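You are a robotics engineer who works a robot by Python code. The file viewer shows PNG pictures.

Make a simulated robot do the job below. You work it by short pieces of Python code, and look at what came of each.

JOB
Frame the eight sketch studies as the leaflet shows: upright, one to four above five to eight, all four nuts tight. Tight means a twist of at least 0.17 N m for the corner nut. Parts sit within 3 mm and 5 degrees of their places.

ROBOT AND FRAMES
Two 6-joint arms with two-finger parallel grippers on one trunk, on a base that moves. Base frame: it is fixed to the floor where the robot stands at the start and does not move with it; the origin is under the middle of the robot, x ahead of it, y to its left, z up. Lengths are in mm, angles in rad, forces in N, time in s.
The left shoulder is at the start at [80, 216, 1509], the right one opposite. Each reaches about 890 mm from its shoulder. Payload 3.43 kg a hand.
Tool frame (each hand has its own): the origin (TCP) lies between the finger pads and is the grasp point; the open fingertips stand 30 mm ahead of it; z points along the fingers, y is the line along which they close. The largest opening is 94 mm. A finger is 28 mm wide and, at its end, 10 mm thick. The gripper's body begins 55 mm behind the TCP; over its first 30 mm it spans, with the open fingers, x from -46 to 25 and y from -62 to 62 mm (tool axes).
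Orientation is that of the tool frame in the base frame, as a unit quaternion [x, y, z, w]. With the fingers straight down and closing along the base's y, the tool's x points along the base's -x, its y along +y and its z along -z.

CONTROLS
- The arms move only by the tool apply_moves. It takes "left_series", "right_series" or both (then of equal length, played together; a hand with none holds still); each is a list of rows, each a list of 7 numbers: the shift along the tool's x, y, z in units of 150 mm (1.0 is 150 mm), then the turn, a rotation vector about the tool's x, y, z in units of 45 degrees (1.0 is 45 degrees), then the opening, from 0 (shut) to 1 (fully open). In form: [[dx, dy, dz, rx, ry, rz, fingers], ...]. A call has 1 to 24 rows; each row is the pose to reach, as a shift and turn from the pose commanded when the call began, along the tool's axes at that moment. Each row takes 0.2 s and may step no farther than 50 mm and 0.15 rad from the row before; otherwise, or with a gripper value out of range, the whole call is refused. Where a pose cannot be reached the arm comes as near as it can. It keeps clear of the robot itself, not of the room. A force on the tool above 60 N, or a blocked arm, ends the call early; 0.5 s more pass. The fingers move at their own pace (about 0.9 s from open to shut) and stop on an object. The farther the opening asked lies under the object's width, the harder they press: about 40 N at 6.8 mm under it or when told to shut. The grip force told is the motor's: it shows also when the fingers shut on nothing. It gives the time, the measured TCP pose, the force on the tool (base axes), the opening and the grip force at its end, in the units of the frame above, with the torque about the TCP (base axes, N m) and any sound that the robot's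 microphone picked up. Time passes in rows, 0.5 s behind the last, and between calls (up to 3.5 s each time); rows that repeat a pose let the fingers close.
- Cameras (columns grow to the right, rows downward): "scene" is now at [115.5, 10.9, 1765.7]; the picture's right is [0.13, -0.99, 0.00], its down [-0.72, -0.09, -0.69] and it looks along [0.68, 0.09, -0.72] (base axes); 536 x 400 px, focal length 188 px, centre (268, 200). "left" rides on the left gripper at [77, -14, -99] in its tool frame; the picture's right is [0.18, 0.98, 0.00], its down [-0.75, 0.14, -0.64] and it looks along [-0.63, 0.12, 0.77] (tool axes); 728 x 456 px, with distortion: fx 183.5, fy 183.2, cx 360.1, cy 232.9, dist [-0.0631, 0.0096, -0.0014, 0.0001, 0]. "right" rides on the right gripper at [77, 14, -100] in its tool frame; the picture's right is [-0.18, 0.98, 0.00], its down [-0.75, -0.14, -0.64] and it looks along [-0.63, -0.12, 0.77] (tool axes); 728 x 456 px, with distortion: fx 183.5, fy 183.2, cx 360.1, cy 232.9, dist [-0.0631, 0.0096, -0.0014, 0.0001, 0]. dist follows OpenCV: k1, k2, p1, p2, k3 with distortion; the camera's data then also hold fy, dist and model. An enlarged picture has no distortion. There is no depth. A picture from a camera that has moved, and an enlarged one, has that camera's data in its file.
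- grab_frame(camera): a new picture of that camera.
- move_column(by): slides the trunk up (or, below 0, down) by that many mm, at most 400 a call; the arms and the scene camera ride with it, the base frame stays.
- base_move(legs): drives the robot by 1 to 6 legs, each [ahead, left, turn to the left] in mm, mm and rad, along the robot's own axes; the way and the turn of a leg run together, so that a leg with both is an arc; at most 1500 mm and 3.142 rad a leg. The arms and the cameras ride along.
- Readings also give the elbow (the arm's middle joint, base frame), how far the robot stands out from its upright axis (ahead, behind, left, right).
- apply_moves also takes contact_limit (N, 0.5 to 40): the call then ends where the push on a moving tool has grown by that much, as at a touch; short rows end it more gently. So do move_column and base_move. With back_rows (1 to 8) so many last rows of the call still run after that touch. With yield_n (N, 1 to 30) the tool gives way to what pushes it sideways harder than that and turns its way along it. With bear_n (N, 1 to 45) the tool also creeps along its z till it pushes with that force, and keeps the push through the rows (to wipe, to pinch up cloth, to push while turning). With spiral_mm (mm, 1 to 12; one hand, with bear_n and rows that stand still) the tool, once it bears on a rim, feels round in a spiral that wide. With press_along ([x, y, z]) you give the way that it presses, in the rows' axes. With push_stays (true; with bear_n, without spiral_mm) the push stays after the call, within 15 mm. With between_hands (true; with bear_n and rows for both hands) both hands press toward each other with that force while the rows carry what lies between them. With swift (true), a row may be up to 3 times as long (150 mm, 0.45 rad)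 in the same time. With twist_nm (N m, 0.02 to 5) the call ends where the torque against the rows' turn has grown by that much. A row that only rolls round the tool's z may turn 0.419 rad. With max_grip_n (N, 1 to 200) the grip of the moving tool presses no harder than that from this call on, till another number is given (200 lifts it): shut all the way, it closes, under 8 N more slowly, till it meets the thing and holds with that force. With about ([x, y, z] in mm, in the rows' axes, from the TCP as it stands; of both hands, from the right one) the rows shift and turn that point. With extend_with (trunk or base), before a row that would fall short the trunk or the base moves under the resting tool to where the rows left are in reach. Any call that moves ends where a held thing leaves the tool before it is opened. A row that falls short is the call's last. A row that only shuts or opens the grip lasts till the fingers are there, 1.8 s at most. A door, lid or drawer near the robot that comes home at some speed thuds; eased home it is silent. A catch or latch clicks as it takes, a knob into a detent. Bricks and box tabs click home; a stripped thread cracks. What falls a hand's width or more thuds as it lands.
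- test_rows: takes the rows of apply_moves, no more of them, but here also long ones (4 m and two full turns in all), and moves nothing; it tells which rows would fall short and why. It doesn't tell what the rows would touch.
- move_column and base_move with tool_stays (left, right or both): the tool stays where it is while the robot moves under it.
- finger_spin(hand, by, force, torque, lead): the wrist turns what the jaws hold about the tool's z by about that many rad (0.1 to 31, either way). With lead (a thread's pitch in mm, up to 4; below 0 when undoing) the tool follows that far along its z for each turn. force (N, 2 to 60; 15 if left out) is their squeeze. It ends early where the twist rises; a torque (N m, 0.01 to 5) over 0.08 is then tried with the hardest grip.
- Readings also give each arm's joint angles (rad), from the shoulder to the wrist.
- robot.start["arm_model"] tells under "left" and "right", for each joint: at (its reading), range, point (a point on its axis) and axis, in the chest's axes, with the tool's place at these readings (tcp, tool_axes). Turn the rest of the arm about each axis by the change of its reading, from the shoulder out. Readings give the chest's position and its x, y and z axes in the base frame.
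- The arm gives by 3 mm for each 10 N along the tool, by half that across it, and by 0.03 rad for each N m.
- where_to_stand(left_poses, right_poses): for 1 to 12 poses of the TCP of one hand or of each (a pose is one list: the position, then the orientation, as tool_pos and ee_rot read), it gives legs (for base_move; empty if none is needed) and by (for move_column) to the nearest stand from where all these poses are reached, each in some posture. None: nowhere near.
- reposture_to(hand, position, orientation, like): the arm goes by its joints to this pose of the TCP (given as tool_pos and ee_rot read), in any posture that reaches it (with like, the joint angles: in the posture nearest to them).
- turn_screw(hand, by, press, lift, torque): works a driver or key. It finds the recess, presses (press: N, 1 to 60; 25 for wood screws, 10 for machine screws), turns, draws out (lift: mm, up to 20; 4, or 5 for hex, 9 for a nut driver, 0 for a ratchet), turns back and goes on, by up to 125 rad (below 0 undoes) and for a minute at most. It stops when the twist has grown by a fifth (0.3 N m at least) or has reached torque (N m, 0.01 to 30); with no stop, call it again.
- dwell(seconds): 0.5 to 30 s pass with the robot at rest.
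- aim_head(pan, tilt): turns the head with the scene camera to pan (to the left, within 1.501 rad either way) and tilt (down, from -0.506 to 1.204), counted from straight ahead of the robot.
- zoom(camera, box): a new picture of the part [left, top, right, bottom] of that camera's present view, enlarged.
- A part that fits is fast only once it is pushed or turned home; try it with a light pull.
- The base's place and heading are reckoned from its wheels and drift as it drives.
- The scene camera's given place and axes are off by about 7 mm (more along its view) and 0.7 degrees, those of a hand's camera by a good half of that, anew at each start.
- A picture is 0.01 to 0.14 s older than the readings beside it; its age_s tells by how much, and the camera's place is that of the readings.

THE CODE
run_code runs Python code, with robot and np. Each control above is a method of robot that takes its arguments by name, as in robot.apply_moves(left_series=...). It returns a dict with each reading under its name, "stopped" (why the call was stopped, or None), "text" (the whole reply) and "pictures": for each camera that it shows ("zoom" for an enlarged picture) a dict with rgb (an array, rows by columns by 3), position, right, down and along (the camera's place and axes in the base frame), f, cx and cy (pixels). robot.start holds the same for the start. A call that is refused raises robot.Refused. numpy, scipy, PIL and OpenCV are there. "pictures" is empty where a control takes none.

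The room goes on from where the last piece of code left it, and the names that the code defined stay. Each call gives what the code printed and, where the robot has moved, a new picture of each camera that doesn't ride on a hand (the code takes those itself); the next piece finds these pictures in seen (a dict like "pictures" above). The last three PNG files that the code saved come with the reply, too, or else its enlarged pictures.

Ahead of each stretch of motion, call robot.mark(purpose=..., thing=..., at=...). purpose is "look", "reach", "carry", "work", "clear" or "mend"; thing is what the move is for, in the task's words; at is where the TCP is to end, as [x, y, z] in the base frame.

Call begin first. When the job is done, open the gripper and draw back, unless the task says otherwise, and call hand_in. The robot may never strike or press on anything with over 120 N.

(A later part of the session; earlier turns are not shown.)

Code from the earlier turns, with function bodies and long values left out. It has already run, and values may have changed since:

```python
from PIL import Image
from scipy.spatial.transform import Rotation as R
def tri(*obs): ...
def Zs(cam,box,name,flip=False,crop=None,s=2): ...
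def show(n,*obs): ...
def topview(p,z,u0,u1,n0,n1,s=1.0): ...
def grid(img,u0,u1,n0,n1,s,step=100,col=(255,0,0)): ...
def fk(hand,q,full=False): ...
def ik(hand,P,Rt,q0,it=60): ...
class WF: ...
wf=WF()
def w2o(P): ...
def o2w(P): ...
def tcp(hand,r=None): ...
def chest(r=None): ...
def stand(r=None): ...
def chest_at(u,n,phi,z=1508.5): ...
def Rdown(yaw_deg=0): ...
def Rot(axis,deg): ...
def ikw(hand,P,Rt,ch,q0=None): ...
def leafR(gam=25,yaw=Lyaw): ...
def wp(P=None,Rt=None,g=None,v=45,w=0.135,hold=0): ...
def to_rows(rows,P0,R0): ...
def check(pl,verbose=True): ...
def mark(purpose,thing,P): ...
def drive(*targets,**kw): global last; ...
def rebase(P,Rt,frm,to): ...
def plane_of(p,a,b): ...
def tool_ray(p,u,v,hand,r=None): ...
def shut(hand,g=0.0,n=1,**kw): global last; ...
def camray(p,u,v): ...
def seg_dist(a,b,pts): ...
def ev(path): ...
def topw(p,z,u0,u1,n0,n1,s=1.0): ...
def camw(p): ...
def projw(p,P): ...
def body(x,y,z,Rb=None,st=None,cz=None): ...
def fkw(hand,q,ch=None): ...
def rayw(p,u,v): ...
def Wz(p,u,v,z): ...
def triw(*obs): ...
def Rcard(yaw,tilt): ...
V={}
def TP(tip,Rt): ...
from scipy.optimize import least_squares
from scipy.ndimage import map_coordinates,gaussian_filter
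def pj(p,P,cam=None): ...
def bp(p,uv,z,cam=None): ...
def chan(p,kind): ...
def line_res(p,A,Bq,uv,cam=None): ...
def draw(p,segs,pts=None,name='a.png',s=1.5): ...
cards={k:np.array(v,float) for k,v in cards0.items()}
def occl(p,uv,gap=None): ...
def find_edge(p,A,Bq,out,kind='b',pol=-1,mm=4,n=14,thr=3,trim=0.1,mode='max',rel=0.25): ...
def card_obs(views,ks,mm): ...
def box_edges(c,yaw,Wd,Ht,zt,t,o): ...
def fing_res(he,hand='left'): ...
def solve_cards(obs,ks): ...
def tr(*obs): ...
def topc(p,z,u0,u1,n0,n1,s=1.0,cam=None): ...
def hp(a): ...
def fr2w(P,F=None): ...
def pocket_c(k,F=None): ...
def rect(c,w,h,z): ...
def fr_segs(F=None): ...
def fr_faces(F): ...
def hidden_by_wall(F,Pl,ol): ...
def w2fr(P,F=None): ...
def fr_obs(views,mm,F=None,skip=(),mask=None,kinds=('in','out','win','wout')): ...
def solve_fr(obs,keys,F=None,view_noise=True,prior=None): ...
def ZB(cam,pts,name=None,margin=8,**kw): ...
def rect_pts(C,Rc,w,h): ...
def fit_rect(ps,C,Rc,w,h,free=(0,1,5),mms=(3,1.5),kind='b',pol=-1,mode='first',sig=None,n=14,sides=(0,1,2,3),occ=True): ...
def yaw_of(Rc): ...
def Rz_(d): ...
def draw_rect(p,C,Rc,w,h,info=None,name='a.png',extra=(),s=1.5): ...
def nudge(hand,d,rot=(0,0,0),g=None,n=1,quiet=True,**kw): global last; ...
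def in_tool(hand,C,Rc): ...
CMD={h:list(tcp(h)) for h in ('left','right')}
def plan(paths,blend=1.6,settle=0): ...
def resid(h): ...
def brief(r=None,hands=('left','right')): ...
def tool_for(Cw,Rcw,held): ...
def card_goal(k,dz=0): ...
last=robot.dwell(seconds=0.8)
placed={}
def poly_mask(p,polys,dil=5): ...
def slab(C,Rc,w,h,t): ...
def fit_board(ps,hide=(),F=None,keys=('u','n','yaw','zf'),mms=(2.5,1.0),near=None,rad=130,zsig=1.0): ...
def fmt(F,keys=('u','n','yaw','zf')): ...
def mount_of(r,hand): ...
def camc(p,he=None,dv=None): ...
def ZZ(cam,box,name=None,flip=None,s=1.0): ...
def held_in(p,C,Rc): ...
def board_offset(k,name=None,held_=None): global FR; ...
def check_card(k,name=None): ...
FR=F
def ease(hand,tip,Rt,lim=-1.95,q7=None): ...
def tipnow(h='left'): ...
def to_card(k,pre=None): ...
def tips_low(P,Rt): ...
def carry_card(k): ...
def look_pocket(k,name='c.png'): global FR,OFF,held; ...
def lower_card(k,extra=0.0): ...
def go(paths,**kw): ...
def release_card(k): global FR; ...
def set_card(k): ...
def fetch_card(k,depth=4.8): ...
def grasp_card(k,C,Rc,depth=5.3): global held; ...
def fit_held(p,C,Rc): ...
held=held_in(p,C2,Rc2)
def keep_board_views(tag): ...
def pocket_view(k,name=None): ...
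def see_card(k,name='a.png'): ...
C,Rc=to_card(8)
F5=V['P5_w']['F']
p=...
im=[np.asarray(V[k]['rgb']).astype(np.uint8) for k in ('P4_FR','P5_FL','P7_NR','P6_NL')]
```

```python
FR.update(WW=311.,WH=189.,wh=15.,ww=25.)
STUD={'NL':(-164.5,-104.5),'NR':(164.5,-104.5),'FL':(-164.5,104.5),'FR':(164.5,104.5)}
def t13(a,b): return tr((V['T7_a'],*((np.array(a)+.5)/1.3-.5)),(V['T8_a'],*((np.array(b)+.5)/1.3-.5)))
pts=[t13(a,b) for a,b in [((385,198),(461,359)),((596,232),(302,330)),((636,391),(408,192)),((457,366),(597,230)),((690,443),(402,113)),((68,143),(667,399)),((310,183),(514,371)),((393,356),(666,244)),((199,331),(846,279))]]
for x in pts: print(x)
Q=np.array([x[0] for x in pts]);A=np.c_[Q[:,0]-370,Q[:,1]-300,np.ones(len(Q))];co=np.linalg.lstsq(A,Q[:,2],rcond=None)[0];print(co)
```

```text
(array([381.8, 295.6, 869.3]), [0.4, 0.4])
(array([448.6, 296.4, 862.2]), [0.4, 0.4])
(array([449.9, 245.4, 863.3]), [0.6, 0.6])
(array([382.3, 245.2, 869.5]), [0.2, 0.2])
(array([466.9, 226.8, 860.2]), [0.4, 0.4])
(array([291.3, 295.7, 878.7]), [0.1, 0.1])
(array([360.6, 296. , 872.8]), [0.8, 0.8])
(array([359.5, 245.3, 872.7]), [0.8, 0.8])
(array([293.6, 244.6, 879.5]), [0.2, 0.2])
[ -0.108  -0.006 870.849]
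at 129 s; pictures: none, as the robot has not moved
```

```python
MAT=dict(L=308.,Wd=186.,wl=51.,ww=66.,pl=74.,pw=88.,t=1.6)   # own axes: x long, y short
def mat_edges(M_):
    E=[(a,b,nv,'outer') for a,b,nv in rect(np.zeros(3),M_['L'],M_['Wd'],0)]
    for i in range(4):
        for j in (-.5,.5):
            E+=[(a,b,-nv,'win') for a,b,nv in rect(np.array([(i-1.5)*M_['pl']+M_.get('ox',0),j*M_['pw']+M_.get('oy',0),0]),M_['wl'],M_['ww'],0)]
    return E
def fit_model(ps,C,Rc,edges_fn,M_,keys=(),free=range(6),mms=(3,1.5),kind='gr',pol=-1,sig=None,n=8,mode='max',away=None,use=None,thr=1.5,view_noise=False,hide=None):
    C0=np.array(C,float);R0=np.array(Rc);M_=dict(M_);x=np.zeros(6);free=list(free);keys=list(keys)
    sig=np.array(sig if sig is not None else [20,20,10,.05,.05,.1]);sc=np.array([1,1,1,.01,.01,.01])
    pose=lambda x:(C0+x[:3],R.from_rotvec(x[3:]).as_matrix()@R0)
    for mm in mms:
        C,Rc=pose(x);obs=[]
        for ip,p in enumerate(ps):
            o=camc(p)[0];msk=poly_mask(p,hide) if hide else None
            for j,(a,b,nv,kd) in enumerate(edges_fn(M_)):
                if use and not use(j,kd): continue
                A,Bq,nw=C+Rc@a,C+Rc@b,Rc@nv;e=o-(A+Bq)/2
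                if away is not None and e@nw>away*(e@Rc[:,2]): continue
                nn=int(np.clip(np.linalg.norm(b-a)/8,n,40))
                uv=find_edge(p,A,Bq,nw,kind,pol,mm,n=nn,thr=thr,mode=mode,trim=0.06 if nn<12 else 0.02)
                if len(uv): uv=uv[~occl(p,uv)]
                if len(uv) and msk: uv=uv[~msk(uv)]
                if len(uv)>=2: obs.append((ip,j,uv))
        nv_=len(ps) if view_noise else 0
        def f(y):
            xx=x.copy();xx[free]=y[:len(free)]*sc[free];Mm=dict(M_);Mm.update(zip(keys,y[len(free):len(free)+len(keys)]));E=edges_fn(Mm);C,Rc=pose(xx)
            dv=y[len(free)+len(keys):].reshape(-1,6)*sc;cams=[camc(p,None,dv[i] if nv_ else None) for i,p in enumerate(ps)]
            e=np.concatenate([line_res(ps[ip],C+Rc@E[j][0],C+Rc@E[j][1],uv,cams[ip]) for ip,j,uv in obs])/0.8
            return np.r_[np.sign(e)*np.sqrt(np.log1p(e*e)),xx/sig,(dv/[.5,.5,.5,.0015,.0015,.0015]).ravel()]
        s=least_squares(f,np.r_[x[free]/sc[free],[M_[k] for k in keys],np.zeros(6*nv_)],max_nfev=25)
        x[free]=s.x[:len(free)]*sc[free];M_.update(zip(keys,map(float,s.x[len(free):len(free)+len(keys)])))
    ne=sum(len(o[2]) for o in obs);e=np.abs(s.fun[:ne])*0.8
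    return *pose(x),M_,dict(n=ne,edges=len(obs),med=round(float(np.median(e)),2),bad=int((e>1).sum()),pts=[(ps[ip],uv) for ip,j,uv in obs])
def draw_model(p,C,Rc,E,info=None,name='a.png',s=1.3,extra=()):
    l=[uv for q,uv in info['pts'] if q is p] if info else []
    draw(p,[(C+Rc@e[0],C+Rc@e[1]) for e in E]+list(extra),np.vstack(l) if l else None,name,s)
def sh(inf): return {k:v for k,v in inf.items() if k!='pts'}
Rm=Rot([0,1,0],6.2)@Rz_(90.3);Cm=np.array([370.5,381.7,870.4])
ps=[V[k] for k in ('T6_a','T6_b','T7_a','T7_b','T8_a','T8_b','T8_c')]
Cm,Rm,MAT,inf=fit_model(ps,Cm,Rm,mat_edges,MAT,keys=('L','Wd','wl','ww'),mms=(3,2,1.2),away=0.1,view_noise=True)
print(Cm,Rm,MAT,sh(inf))
M2=dict(MAT,ox=0.,oy=0.);r=fit_model(ps,Cm,Rm,mat_edges,M2,keys=('L','Wd','wl','ww','ox','oy','pl','pw'),mms=(1.2,),away=0.1,view_noise=True);print(r[2],sh(r[3]))
draw_model(V['T8_b'],Cm,Rm,mat_edges(MAT),inf,'a.png');draw_model(V['T6_b'],Cm,Rm,mat_edges(MAT),inf,'b.png')
```

```text
[372.539 381.306 875.093] [[-0.004 -0.994  0.108]
 [ 1.    -0.004  0.   ]
 [ 0.     0.108  0.994]] {'L': 308.536984881392, 'Wd': 63.30098898283762, 'wl': 49.9583654213917, 'ww': 72.87907260378825, 'pl': 74.0, 'pw': 88.0, 't': 1.6} {'n': 418, 'edges': 61, 'med': 0.08, 'bad': 5}
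{'L': 309.3436447671983, 'Wd': 65.2883238216073, 'wl': 50.14715268005741, 'ww': 112.28823590092436, 'pl': 74.30977992458763, 'pw': 88.63051410892683, 't': 1.6, 'ox': 0.2513942545312057, 'oy': 20.247760101764356} {'n': 417, 'edges': 61, 'med': 0.08, 'bad': 4}
at 129 s; pictures: a.png, b.png
```

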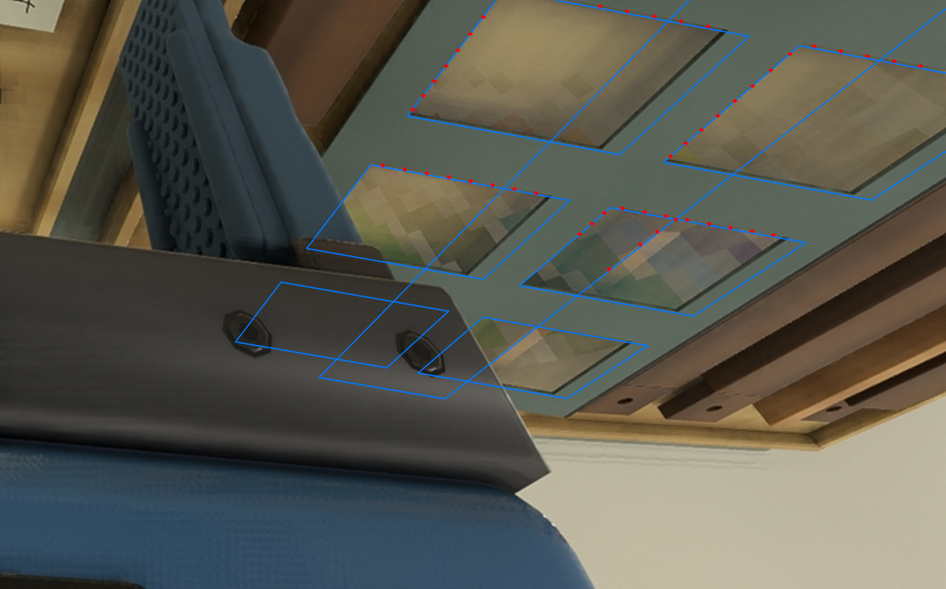

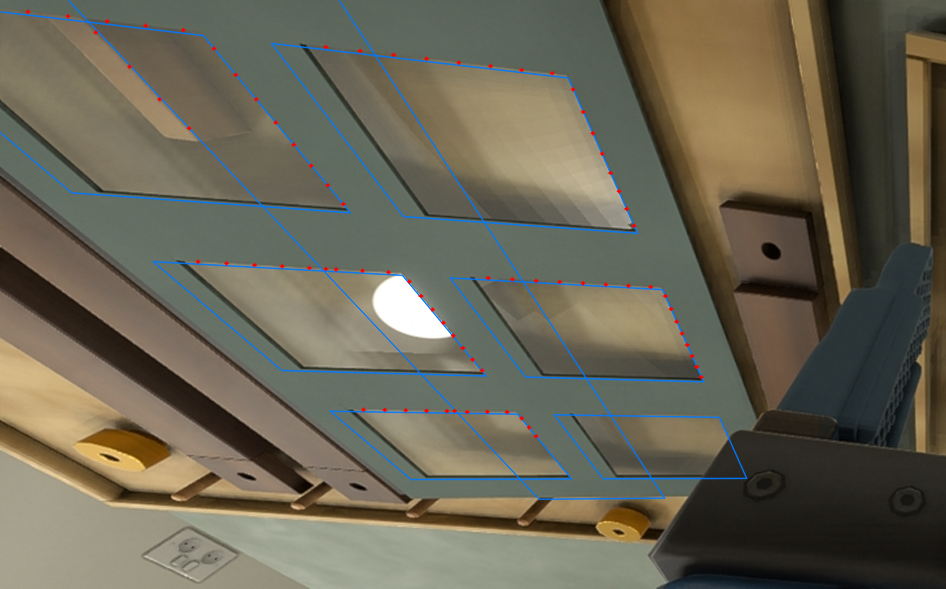

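```python
_fe=find_edge
def find_edge(p,A,Bq,out,kind='b',pol=-1,mm=4,**kw):
    if kind=='mat':
        e=camc(p)[0]-(A+Bq)/2
        if e@out>0.35*e[2]: kw['mode']='max';return _fe(p,A,Bq,out,'gg',-1,mm,**kw)
        return _fe(p,A,Bq,out,'gr',-1,mm,**kw)
    return _fe(p,A,Bq,out,kind,pol,mm,**kw)
def chan(p,kind):
    k='ch_'+kind
    if k not in p:
        a=np.asarray(p['rgb']).astype(np.float32)
        g={'b':lambda:a[...,2],'g':lambda:a.mean(-1),'gg':lambda:a[...,1],'r':lambda:a[...,0],'rb':lambda:a[...,0]-a[...,2],'gr':lambda:a[...,1]-a[...,0]}[kind]()
        p[k]=gaussian_filter(g,0.8)
    return p[k]
MAT=dict(L=308.,Wd=186.,wl=50.,ww=66.,pl=74.,pw=88.,t=1.6)
Rm=Rot([0,1,0],6.2)@Rz_(90.3);Cm=np.array([371,381.5,871.])
Cm,Rm,_,inf=fit_model(ps,Cm,Rm,mat_edges,MAT,mms=(3,2),kind='mat',view_noise=True);print(Cm,sh(inf))
Cm,Rm,MAT,inf=fit_model(ps,Cm,Rm,mat_edges,MAT,keys=('L','Wd','wl','ww'),mms=(2,1.2),kind='mat',view_noise=True)
print(Cm,Rm,MAT,sh(inf))
M2=dict(MAT,ox=0.,oy=0.);r=fit_model(ps,Cm,Rm,mat_edges,M2,keys=('L','Wd','wl','ww','ox','oy'),mms=(1.5,),kind='mat',view_noise=True);print(r[2],sh(r[3]))
draw_model(V['T8_b'],Cm,Rm,mat_edges(MAT),inf,'a.png');draw_model(V['T6_b'],Cm,Rm,mat_edges(MAT),inf,'b.png')
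```

```text
[376.628 381.248 875.255] {'n': 884, 'edges': 114, 'med': 0.21, 'bad': 132}
[375.995 381.384 874.816] [[-0.004 -0.994  0.108]
 [ 1.    -0.004  0.   ]
 [ 0.     0.108  0.994]] {'L': 308.72452351383384, 'Wd': 188.83224419208818, 'wl': 50.10055529458276, 'ww': 66.06020948471189, 'pl': 74.0, 'pw': 88.0, 't': 1.6} {'n': 919, 'edges': 116, 'med': 0.11, 'bad': 17}
{'L': 308.79804024383895, 'Wd': 189.0530257418782, 'wl': 50.09612574697493, 'ww': 66.07288349089224, 'pl': 74.0, 'pw': 88.0, 't': 1.6, 'ox': -0.04510048246757083, 'oy': -0.14921584458954687} {'n': 919, 'edges': 116, 'med': 0.11, 'bad': 9}
at 129 s; pictures: a.png, b.png
```

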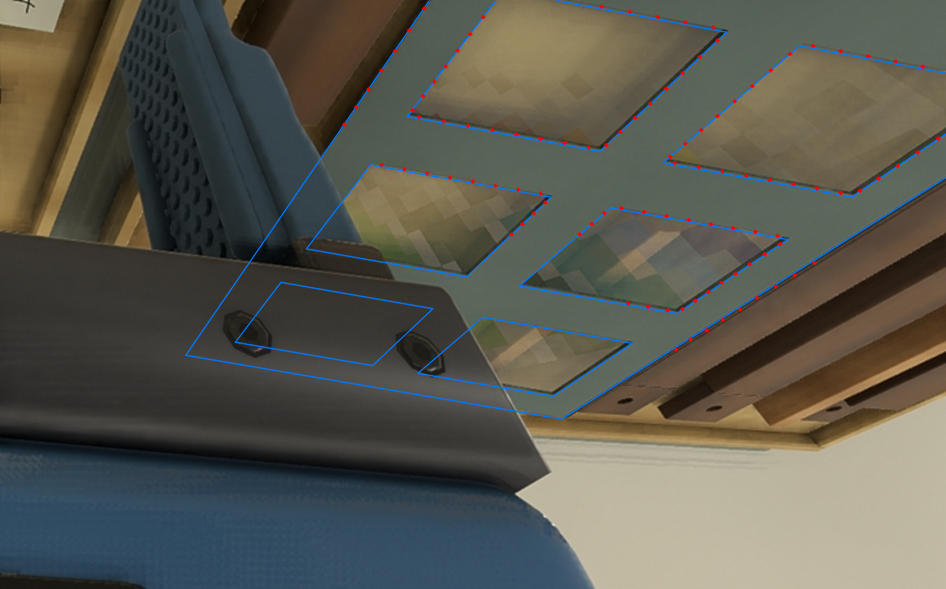

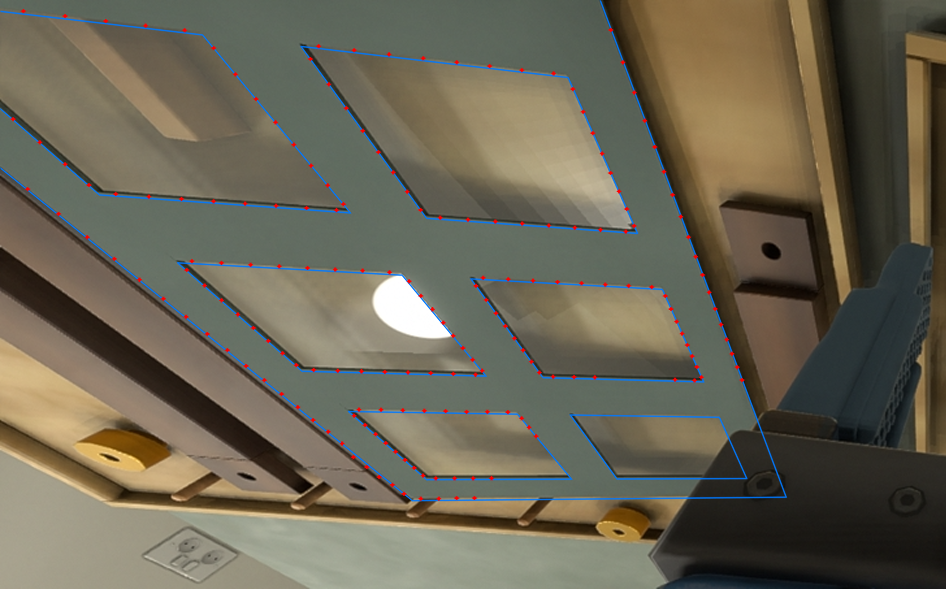

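```python
MAT.update(L=308.7,Wd=188.8,wl=50.,ww=66.);FR['WH']=191.;FR['ww']=24.5
S4=np.array([828,-305,np.radians(-28)])
def mat_grasp(Cm,Rm,depth=3.8):
    # x long (along +n), y short (along -u); grip the middle cross bar in the right-hand row
    z=-Rm[:,2];x=-Rm[:,1];y=np.cross(z,x);Rg=np.array([x,y,z]).T
    return TP(Cm+Rm@[0,-27,-depth],Rg),Rg
Pg,Rg=mat_grasp(Cm,Rm);print(Pg,Rg)
for cz in (1350,):
    ch=chest_at(*S4,cz)
    for nm,P,Rt in [('pick',Pg,Rg),('pick+45',Pg+[0,0,45],Rg),('mid',np.array([690,400,960.]),Rdown(45)),('place',fr2w([0,-27,35]),Rdown(0)),('place+45',fr2w([0,-27,85]),Rdown(0)),('spacer pick',np.array([462,381,892.]),Rg),('spacer place',fr2w([0,-92,45]),Rdown(90)),('spacer place+40',fr2w([0,-92,85]),Rdown(90))]:
        q,e,pts=ikw('left',P,Rt,ch,[0.8,0.6,0,1.2,0,-1.8,0.8]);print(nm,round(e,1),q.round(2),pts[3].round())
```

```text
[405.666 381.485 897.947] [[ 0.994  0.004 -0.108]
 [ 0.004 -1.    -0.   ]
 [-0.108 -0.    -0.994]]
pick 0.0 [ 0.94  0.66  0.    1.07 -0.1  -1.69  1.11] [ 566.   94. 1087.]
pick+45 0.0 [ 0.94  0.68  0.    1.18 -0.1  -1.81  1.1 ] [ 564.   98. 1091.]
mid 0.0 [ 0.46  0.58  0.    1.42 -0.   -2.    0.81] [ 681.   96. 1067.]
place 0.0 [-0.04  0.8   0.    0.81  0.   -1.61  0.53] [ 820.  114. 1125.]
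place+45 0.0 [-0.04  0.8   0.    0.96  0.   -1.77  0.53] [ 820.  114. 1125.]
spacer pick 0.0 [ 0.84  0.58  0.    1.19 -0.1  -1.74  1.2 ] [ 595.   82. 1068.]
spacer place 0.0 [-0.1   0.59  0.    1.22  0.   -1.81  2.16] [ 804.   60. 1070.]
spacer place+40 0.0 [-0.1   0.61  0.    1.31  0.   -1.92  2.16] [ 808.   65. 1075.]
at 129 s; pictures: none, as the robot has not moved
```

```python
def sync():
    for h in CMD: CMD[h]=list(tcp(h))
_drive=drive
def drive(*t,**kw):
    r=_drive(*t,**kw);sync();return r
def column(by,**kw):
    global last
    last=robot.move_column(by=float(by),**kw);brief();sync();return last
Ph_,Rh2=rebase(Pg+[0,0,50],Rg,stand(),S4);print(Ph_)
mark('reach','the mat',Pg)
P0=CMD['left'][0]
go({'left':[wp(P0+[0,0,48],None,v=30),wp((P0+Ph_)/2+[0,30,28],Rdown(45)@Rot([0,1,0],-3)),wp(Ph_,Rh2,0.42)]})
drive((S4[0],S4[1],-28))
pm=[ZB('left',rect_pts(Cm,Rm,320,200)),ZB('left',rect_pts(Cm+Rm@[0,-20,0],Rm,150,150))]
Cm2,Rm2,_,inf=fit_model(pm,Cm,Rm,mat_edges,MAT,free=(0,1,5),mms=(9,5,2),kind='gr');Cm2,Rm2,_,inf=fit_model(pm,Cm2,Rm2,mat_edges,MAT,mms=(2,1.2),kind='mat');print(Cm2,Rm2,sh(inf))
draw_model(pm[0],Cm2,Rm2,mat_edges(MAT),inf,'a.png',1.6)
sc4=ZB('scene',fr2w([[x,y,0] for x in (-185,185) for y in (-125,125)]),'b.png',s=2)
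```

```text
[578.048 376.09  947.947]
left P [578.1 375.  949.5] z [-0.105 -0.    -0.994] x [ 0.994  0.013 -0.105] F [-0.2  1.   0.8] T [ 0.03 -0.01 -0.03] gap 40.6 grip 0.2
  t 132.4 stand [1009.107 -304.95    -0.476] chest z 1351.8  
  resid left [ 0.1 -1.1  1.6] [ 0.001 -0.003 -0.004] 15 rows
left P [401.4 378.5 949. ] z [-0.105 -0.    -0.994] x [ 0.994  0.009 -0.105] F [0.6 0.3 0.6] T [ 0.02  0.04 -0.01] gap 40.6 grip 0.1
right P [1408.5  -23.9  998.5] z [ 0.506  0.457 -0.731] x [-0.548 -0.484 -0.682] F [-0.3 -0.3 -0.2] T [ 0.03 -0.02 -0.01] gap 37.0 grip 0.1
  t 135.5 stand [ 825.763 -303.927   -0.492] chest z 1350.2  
[371.748 377.319 875.19 ] [[-0.008 -0.994  0.105]
 [ 1.    -0.008 -0.001]
 [ 0.002  0.105  0.994]] {'n': 506, 'edges': 59, 'med': 0.19, 'bad': 0}
at 135 s; pictures: scene, a.png, b.png
```

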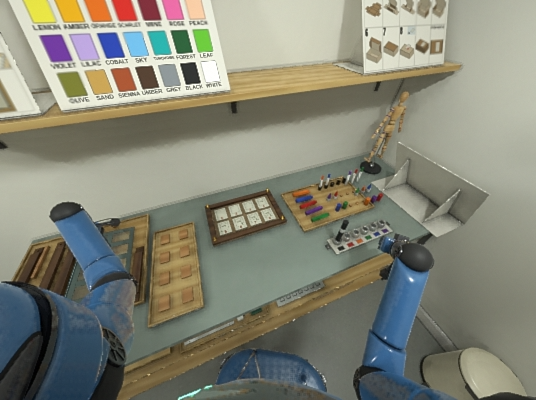

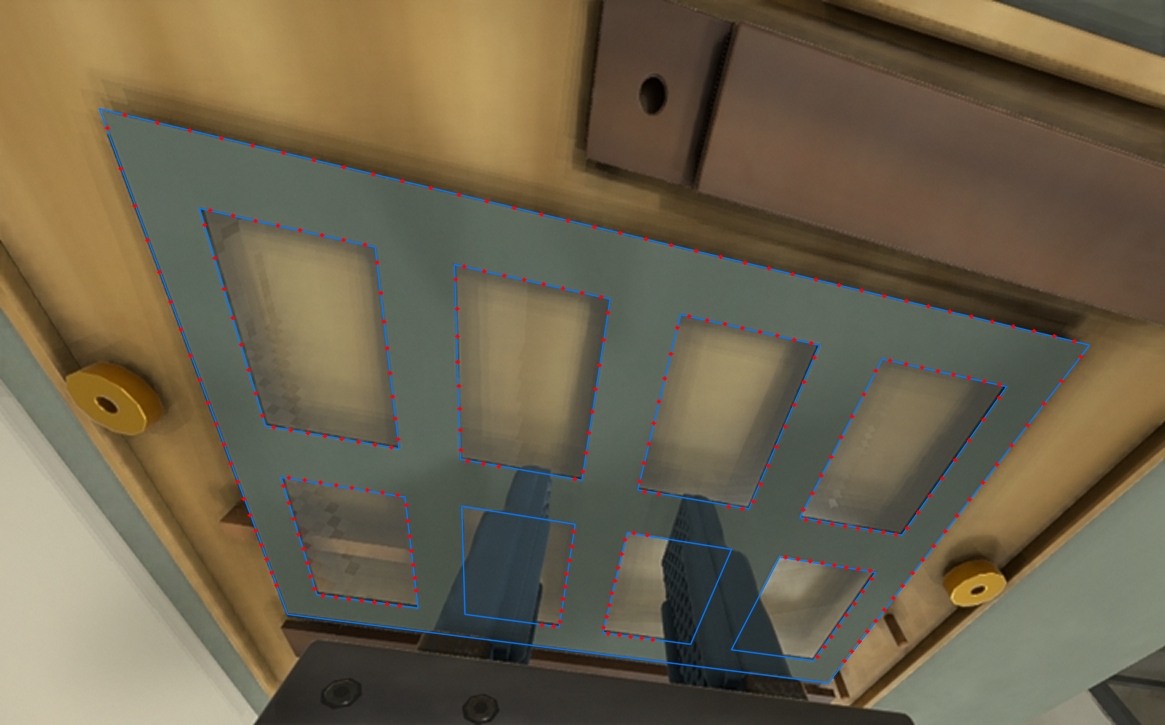

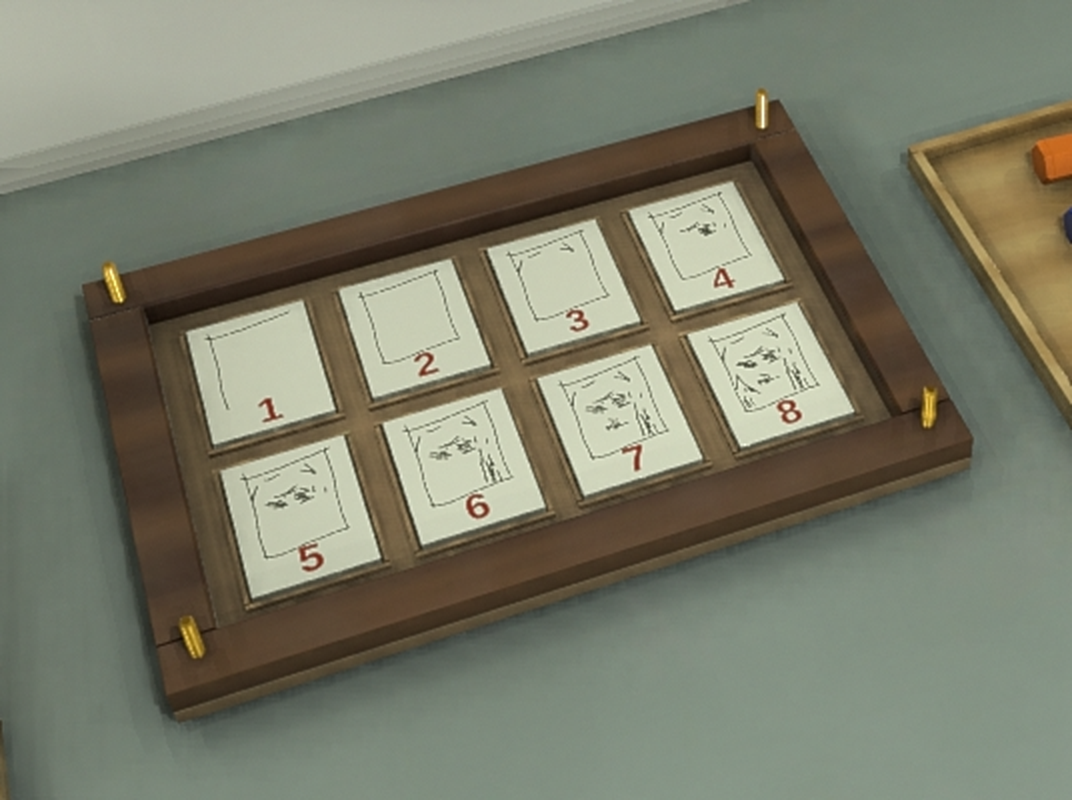

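```python
def reloc(Pseen,Ptrue,dyaw_deg=0.0):
    """shift and turn the world so that what is now seen at Pseen lies at Ptrue"""
    Rd=Rz_(dyaw_deg);Ps=np.r_[Pseen[:2],0];Pt=np.r_[Ptrue[:2],0]
    for h in CMD: CMD[h]=[Rd@(CMD[h][0]-Ps)+Pt,Rd@CMD[h][1]]
    wf.O=wf.O+wf.R@Ps-wf.R@Rd.T@Pt;wf.R=wf.R@Rd.T
reloc(Cm2,Cm,(yaw_of(Rm)-yaw_of(Rm2))*0.7)
pm=[ZB('left',rect_pts(Cm,Rm,320,200)),ZB('left',rect_pts(Cm+Rm@[0,-20,0],Rm,150,150))]
Cm,Rm,_,inf=fit_model(pm,Cm,Rm,mat_edges,MAT,mms=(2,1.2),kind='mat');print(Cm,yaw_of(Rm),Rm[:,2],sh(inf))
V['M_nutF']=ZB('left',[[378+a,580+b,866] for a in (-25,25) for b in (-25,25)]);V['M_nutN']=ZB('left',[[358+a,186+b,866] for a in (-25,25) for b in (-25,25)]);V['M_rail']=ZB('left',[[497+a,400+b,866] for a in (-30,30) for b in (-40,30)])
Pg,Rg=mat_grasp(Cm,Rm);mark('reach','the mat',Pg)
go({'left':[wp(Pg-16*Rg[:,2],Rg,0.40,v=25),wp(Pg,Rg,0.36,v=10)]})
pm=[ZB('left',rect_pts(Cm,Rm,320,200)),ZB('left',rect_pts(Cm+Rm@[0,-20,0],Rm,150,150))]
C_,R_,_,inf=fit_model(pm,Cm,Rm,mat_edges,MAT,mms=(2.5,1.2),kind='mat');print(held_in(pm[0],C_,R_),sh(inf))
draw_model(pm[1],C_,R_,mat_edges(MAT),inf,'a.png',1.3)
```

```text
[375.972 381.374 875.222] 90.27476645828253 [ 0.105 -0.002  0.994] {'n': 496, 'edges': 59, 'med': 0.17, 'bad': 0}
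left P [404.  381.4 898.5] z [-0.106 -0.004 -0.994] x [ 0.994  0.006 -0.106] F [-0.5  0.6 -0.1] T [-0.08  0.02  0.  ] gap 34.4 grip 0.0
  t 136.7 stand [ 828.072 -301.149   -0.495] chest z 1350.2  
  resid left [-1.6 -0.1  0.1] [-0.006  0.001  0.002] 5 rows
(array([-26.843,   0.967,  25.729]), array([[ 0.001, -1.   , -0.001],
       [-1.   , -0.001,  0.004],
       [-0.004,  0.001, -1.   ]])) {'n': 362, 'edges': 44, 'med': 0.16, 'bad': 0}
at 137 s; pictures: scene, a.png
```

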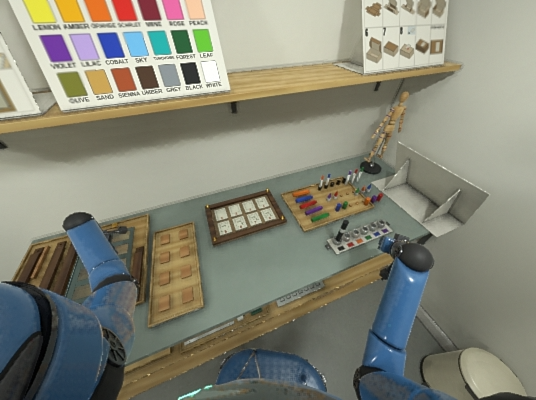

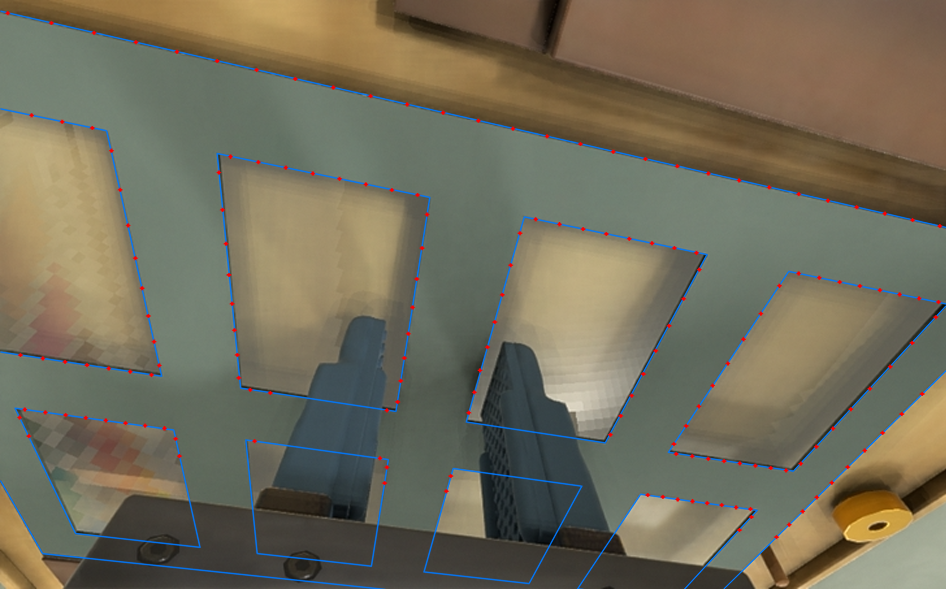

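```python
mark('carry','the mat',fr2w([0,-27,33]))
go({'left':[wp(CMD['left'][0]-12*Rg[:,2],None,v=8),wp(CMD['left'][0]+[15,0,48],Rdown(88),v=22)]},pre={'left':0.0},max_grip_n=22)
def see_mat(h):
    Pt,Rt=tcp('left');C0,R0=Pt+Rt@h[0],Rt@h[1]
    pm=[ZB('left',rect_pts(C0,R0,350,250)),ZB('left',rect_pts(C0+R0@[0,-50,0],R0,190,150))]
    C_,R_,_,inf=fit_model(pm,C0,R0,mat_edges,MAT,mms=(4,2,1.2),kind='mat');hh=held_in(pm[0],C_,R_)
    print('mat',C_.round(1),round(yaw_of(R_),2),R_[:,2].round(3),'held',hh[0].round(2),sh(inf));return pm,C_,R_,hh,inf
heldm=held_in(pm[0],C_,R_)
pm,C_,R_,heldm,inf=see_mat(heldm);draw_model(pm[0],C_,R_,mat_edges(MAT),inf,'a.png',1.6)
```

```text
left P [419.1 381.7 945.1] z [ 0.  0. -1.] x [ 0.999 -0.033  0.   ] F [ 0.2 -0.5 -0.5] T [-0.02 -0.04  0.03] gap 23.1 grip 18.8
  t 139.1 stand [ 828.072 -301.149   -0.495] chest z 1350.2  
  resid left [-0.9  0.3 -1.4] [0.    0.    0.002] 6 rows
mat [392.6 383.  919.8] 88.05 [-0.    -0.002  1.   ] held [-26.82  -0.2   25.12] {'n': 342, 'edges': 44, 'med': 0.2, 'bad': 2}
at 139 s; pictures: scene, a.png
```

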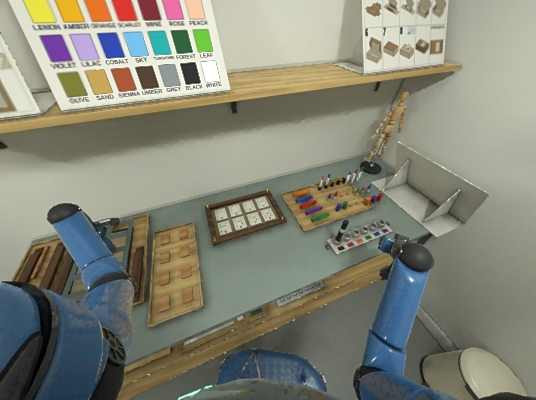

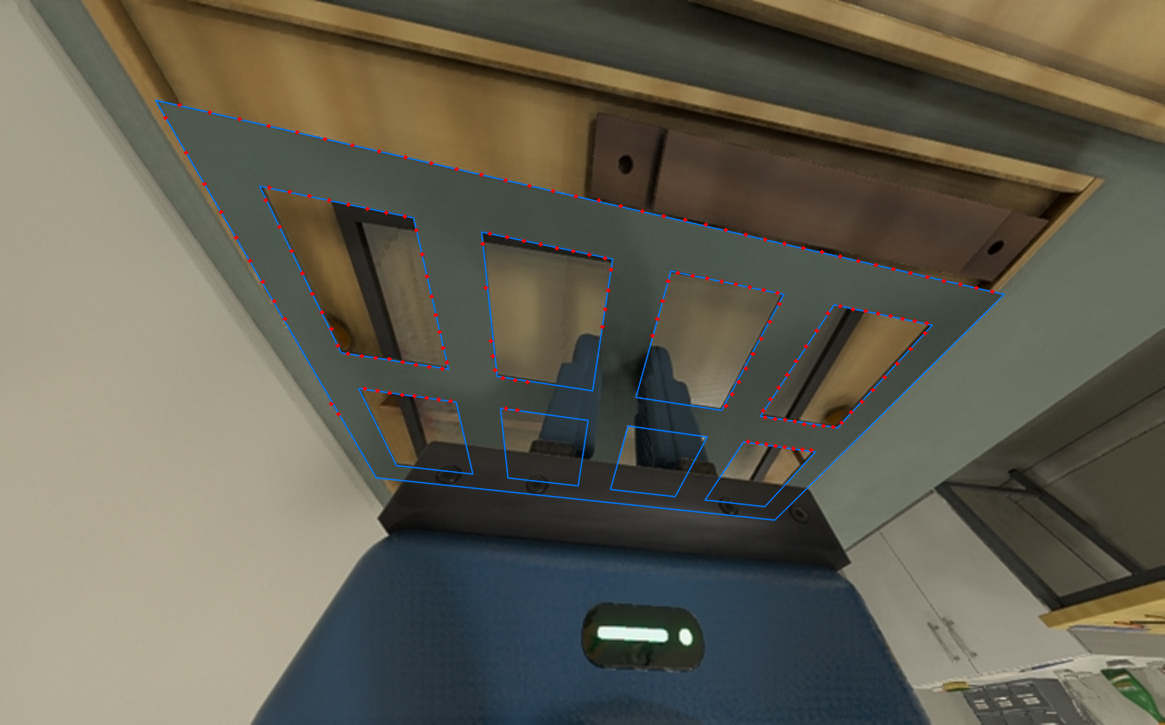

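```python
BO=dict(L=360.6,Wd=239.4)
def board_edges(M_): return [(a,b,nv,'outer') for a,b,nv in rect(np.zeros(3),M_['L'],M_['Wd'],0)]
for tag in ('P4','P5','P6','P7'):
    F=V[tag+'_w']['F'];ps=[V[k] for k in V if k.startswith(tag)];out=[]
    Cb=fr2w([0,0,15],F);Rb=Rz_(F['yaw'])
    for p in ps:
        for j,(a,b,nv,_) in enumerate(board_edges(BO)):
            A,Bq=Cb+Rb@a,Cb+Rb@b
            if (camc(p)[0]-A)@(Rb@nv)>0: continue
            uv=find_edge(p,A,Bq,Rb@nv,'gr',1,3,n=40,thr=1.5,trim=0.02)
            if len(uv): uv=uv[~occl(p,uv)]
            if len(uv)>=4: out.append((j,len(uv),round(float(np.median((w2fr(bp(p,uv,Cb[2]),F))@nv)),1)))
    print(tag,out)
Cg=fr2w([0,0,0]);Cg[2]=907;Pt,Rt=tool_for(Cg,Rz_(FR['yaw']),heldm);print(Pt,Rt[:,0],Rt[:,2])
go({'left':[wp((700,415,950),Rdown(42),w=0.12),wp(Pt+[-15,0,14],Rt,w=0.12),wp(Pt,Rt,v=15)]})
pm,C_,R_,heldm,inf=see_mat(heldm)
def see_board(ps,hide,F=None,mms=(6,3,1.5),zsig=1.0):
    F=dict(F or FR);Cb,Rb,_,inf=fit_model(ps,fr2w([0,0,15],F),Rz_(F['yaw']),board_edges,BO,free=(0,1,2,5),mms=mms,kind='gr',pol=1,sig=[20,20,zsig,.05,.05,.05],away=0.0,hide=hide)
    F.update(u=float(Cb[0]),n=float(Cb[1]),zf=float(Cb[2]-15),yaw=yaw_of(Rb));return F,inf
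F,ib=see_board(pm,[slab(C_,R_,311,191,2)]);print(fmt(F),sh(ib),w2fr(C_,F),yaw_of(R_)-F['yaw'])
draw_model(pm[0],fr2w([0,0,15],F),Rz_(F['yaw']),board_edges(BO),ib,'a.png',1.8,extra=[(fr2w([*s,15],F),fr2w([*s,38],F)) for s in STUD.values()])
```

```text
P4 [(2, 8, 118.9), (3, 13, 178.7), (1, 18, 179.7), (2, 7, 117.3), (3, 16, 176.7)]
P5 [(3, 11, 179.4), (2, 4, 117.3), (1, 9, 176.5), (2, 4, 115.5), (3, 11, 179.1)]
P6 [(3, 14, 178.6), (1, 7, 179.8), (1, 26, 179.5), (3, 19, 178.1)]
P7 [(3, 13, 178.5), (1, 10, 179.5), (1, 18, 179.4), (3, 23, 177.5)]
[980.42  389.071 932.099] [-0.007 -1.    -0.001] [-0.002  0.001 -1.   ]
left P [980.8 387.6 932.4] z [-0.004  0.    -1.   ] x [-0.004 -1.    -0.   ] F [ 0.1  1.1 -0.3] T [-0.04  0.02 -0.06] gap 23.1 grip 19.1
  t 142.7 stand [ 828.072 -301.149   -0.495] chest z 1350.2  
  resid left [ 0.4 -1.4  0.3] [-0.001  0.003  0.003] 16 rows
mat [981.6 414.3 906.6] -0.38 [0.001 0.003 1.   ] held [-26.63  -0.21  25.24] {'n': 337, 'edges': 46, 'med': 0.32, 'bad': 4}
{'u': 980.24, 'n': 416.48, 'yaw': -0.31, 'zf': 859.47} {'n': 80, 'edges': 5, 'med': 0.06, 'bad': 0} [ 1.336 -2.178 47.097] -0.07334915226295624
at 143 s; pictures: scene, a.png
```

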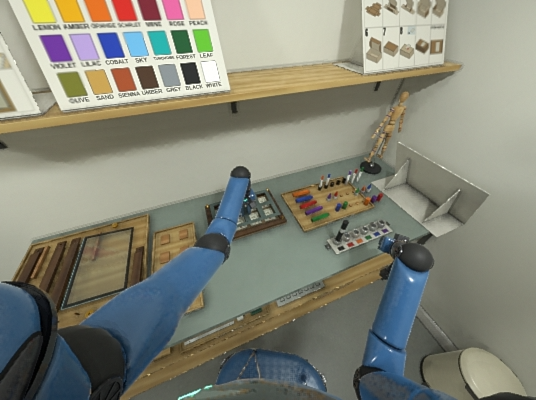

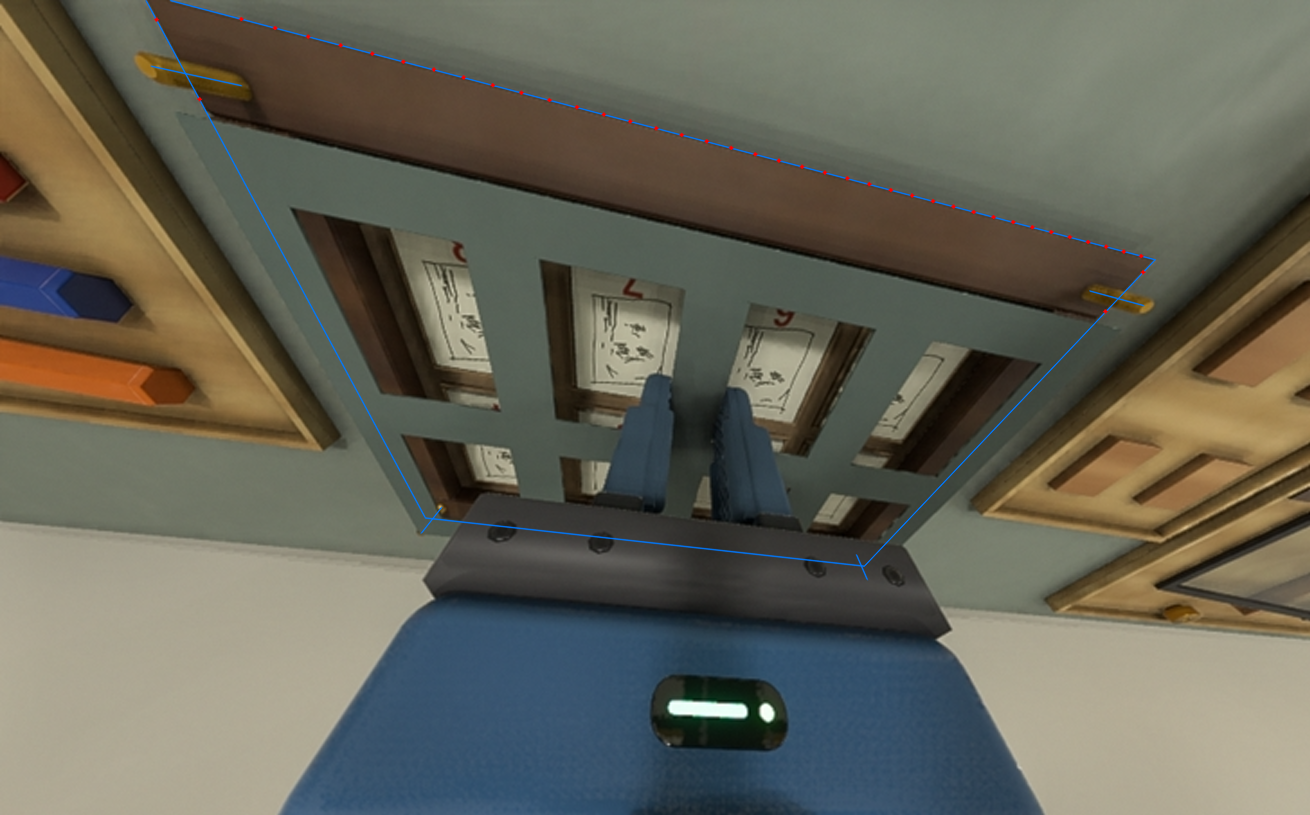

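```python
BO=dict(L=359.0,Wd=239.2)
FR=F;FR['zf']=860.3
go({'left':[wp(CMD['left'][0]+[-1.3,1.8,-23.5],Rz_(0.05)@CMD['left'][1],v=12)]},blend=1.2)
pm,C_,R_,heldm,inf=see_mat(heldm)
def cards_edges(M_): 
    E=[]
    for k in range(1,9): E+=[(a,b,nv,k) for a,b,nv in rect(pocket_c(k),56,72,0)]
    return E
def mat_solid(C,Rc):
    L,Wd=MAT['L'],MAT['Wd'];S=[]
    for y,w in ((0,22),(85.7,17.4),(-85.7,17.4)): S.append(slab(C+Rc@[0,y,0],Rc,L,w,1.8))
    for x,w in ((0,24),(74,24),(-74,24),(145.2,18.4),(-145.2,18.4)): S.append(slab(C+Rc@[x,0,0],Rc,w,Wd,1.8))
    return S
def board_by_cards(ps,hide,F=None,mms=(3,1.5),zsig=1.0):
    F=dict(F or FR);Cb,Rb,_,inf=fit_model(ps,fr2w([0,0,5],F),Rz_(F['yaw']),cards_edges,{},free=(0,1,2,5),mms=mms,kind='b',pol=-1,sig=[20,20,zsig,.05,.05,.05],hide=hide,thr=6,n=14)
    F.update(u=float(Cb[0]),n=float(Cb[1]),zf=float(Cb[2]-5),yaw=yaw_of(Rb));return F,inf
F,ib=see_board(pm,[slab(C_,R_,311,191,2)],mms=(3,1.5));print('outline',fmt(F),sh(ib),w2fr(C_,F).round(2),round(yaw_of(R_)-F['yaw'],2))
F2,ib2=board_by_cards(pm,mat_solid(C_,R_));print('cards',fmt(F2),sh(ib2),w2fr(C_,F2).round(2),round(yaw_of(R_)-F2['yaw'],2))
draw_model(pm[0],fr2w([0,0,15],F),Rz_(F['yaw']),board_edges(BO),ib,'a.png',1.8,extra=[(fr2w([*s,15],F),fr2w([*s,38],F)) for s in STUD.values()])
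draw_model(pm[1],fr2w([0,0,5],F2),Rz_(F2['yaw']),[],ib2,'b.png',1.8)
```

```text
left P [979.6 390.9 908.5] z [-0.002  0.001 -1.   ] x [-0.004 -1.    -0.001] F [ 0.1 -0.2  0.1] T [-0.04  0.03  0.02] gap 23.1 grip 19.1
  t 143.9 stand [ 828.072 -301.149   -0.495] chest z 1350.2  
  resid left [ 0.4  0.5 -0.2] [ 0.    -0.001  0.001] 4 rows
mat [980.3 417.3 883. ] -0.38 [-0.001  0.002  1.   ] held [-26.67  -0.25  25.31] {'n': 387, 'edges': 48, 'med': 0.36, 'bad': 9}
outline {'u': 981.3, 'n': 417.38, 'yaw': -0.37, 'zf': 860.28} {'n': 120, 'edges': 6, 'med': 0.1, 'bad': 0} [-0.96 -0.04 22.67] -0.02
cards {'u': 980.95, 'n': 417.38, 'yaw': -0.34, 'zf': 861.01} {'n': 148, 'edges': 18, 'med': 0.17, 'bad': 0} [-0.61 -0.03 21.94] -0.05
at 144 s; pictures: scene, a.png, b.png
```

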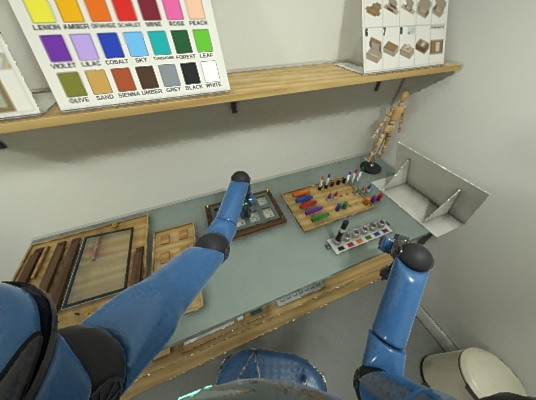

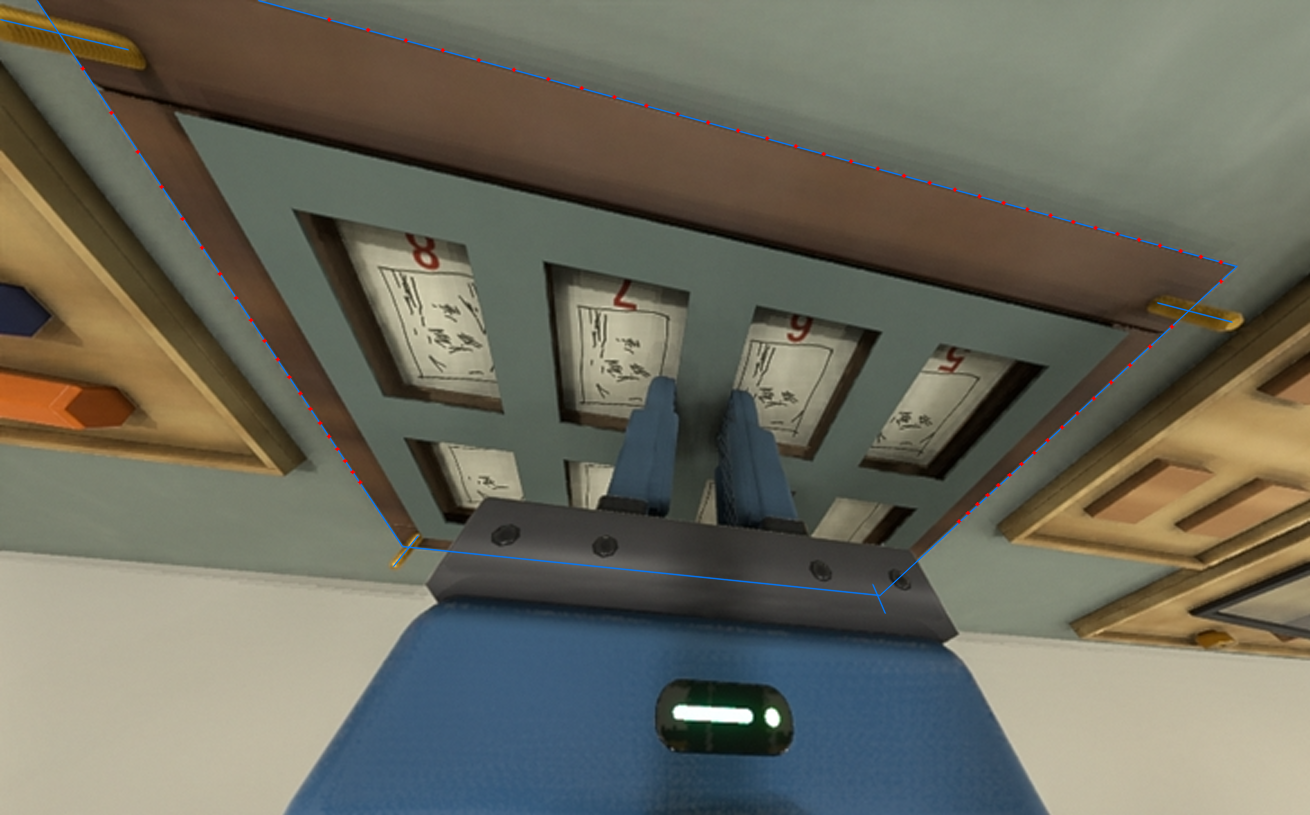

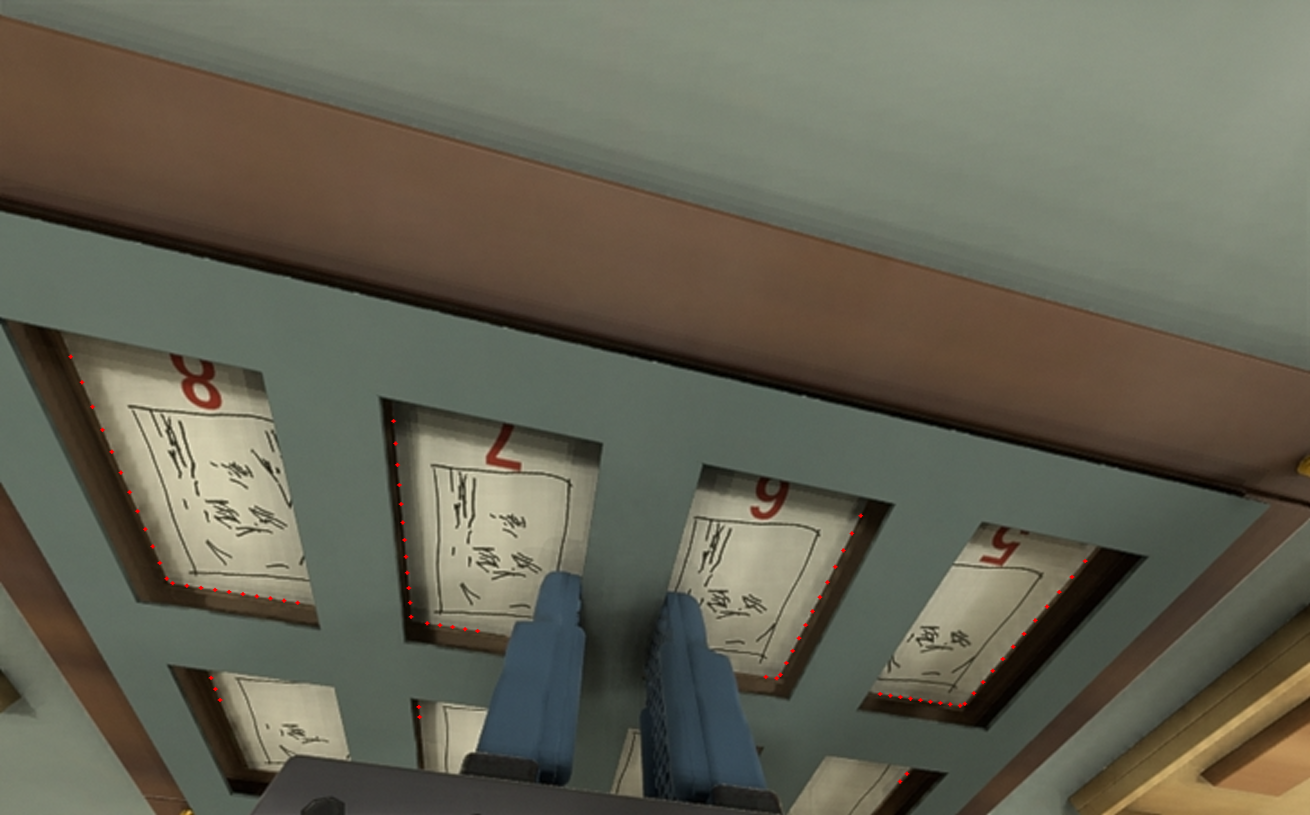

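```python
FR=F2
go({'left':[wp(CMD['left'][0]+[0.75,0,-3],Rz_(0.04)@CMD['left'][1],v=4),wp(CMD['left'][0]+[0.75,0,-11.8],None,v=4)]},blend=1,contact_limit=4)
pm,C_,R_,heldm,inf=see_mat(heldm)
F,ib=see_board(pm,[slab(C_,R_,311,191,2)],mms=(3,1.5));print('outline',fmt(F),sh(ib),w2fr(C_,F).round(2),round(yaw_of(R_)-F['yaw'],2))
draw(pm[0],[],None,'a.png',1.8)
```

```text
left P [981.  389.9 897.4] z [-0.004  0.002 -1.   ] x [-0.004 -1.    -0.002] F [-0.2 -0.5 -0.8] T [ 0.   -0.02 -0.01] gap 23.1 grip 19.0
  t 145.1 stand [ 828.072 -301.149   -0.495] chest z 1350.2  
  resid left [ 0.9 -0.7  0.6] [0.001 0.001 0.   ] 4 rows
mat [980.8 417.  871.7] -0.4 [0.002 0.    1.   ] held [-26.65  -0.24  25.  ] {'n': 383, 'edges': 47, 'med': 0.31, 'bad': 5}
outline {'u': 980.63, 'n': 417.41, 'yaw': -0.38, 'zf': 860.36} {'n': 112, 'edges': 6, 'med': 0.08, 'bad': 0} [ 0.19 -0.46 11.33] -0.02
at 145 s; pictures: scene, a.png
```

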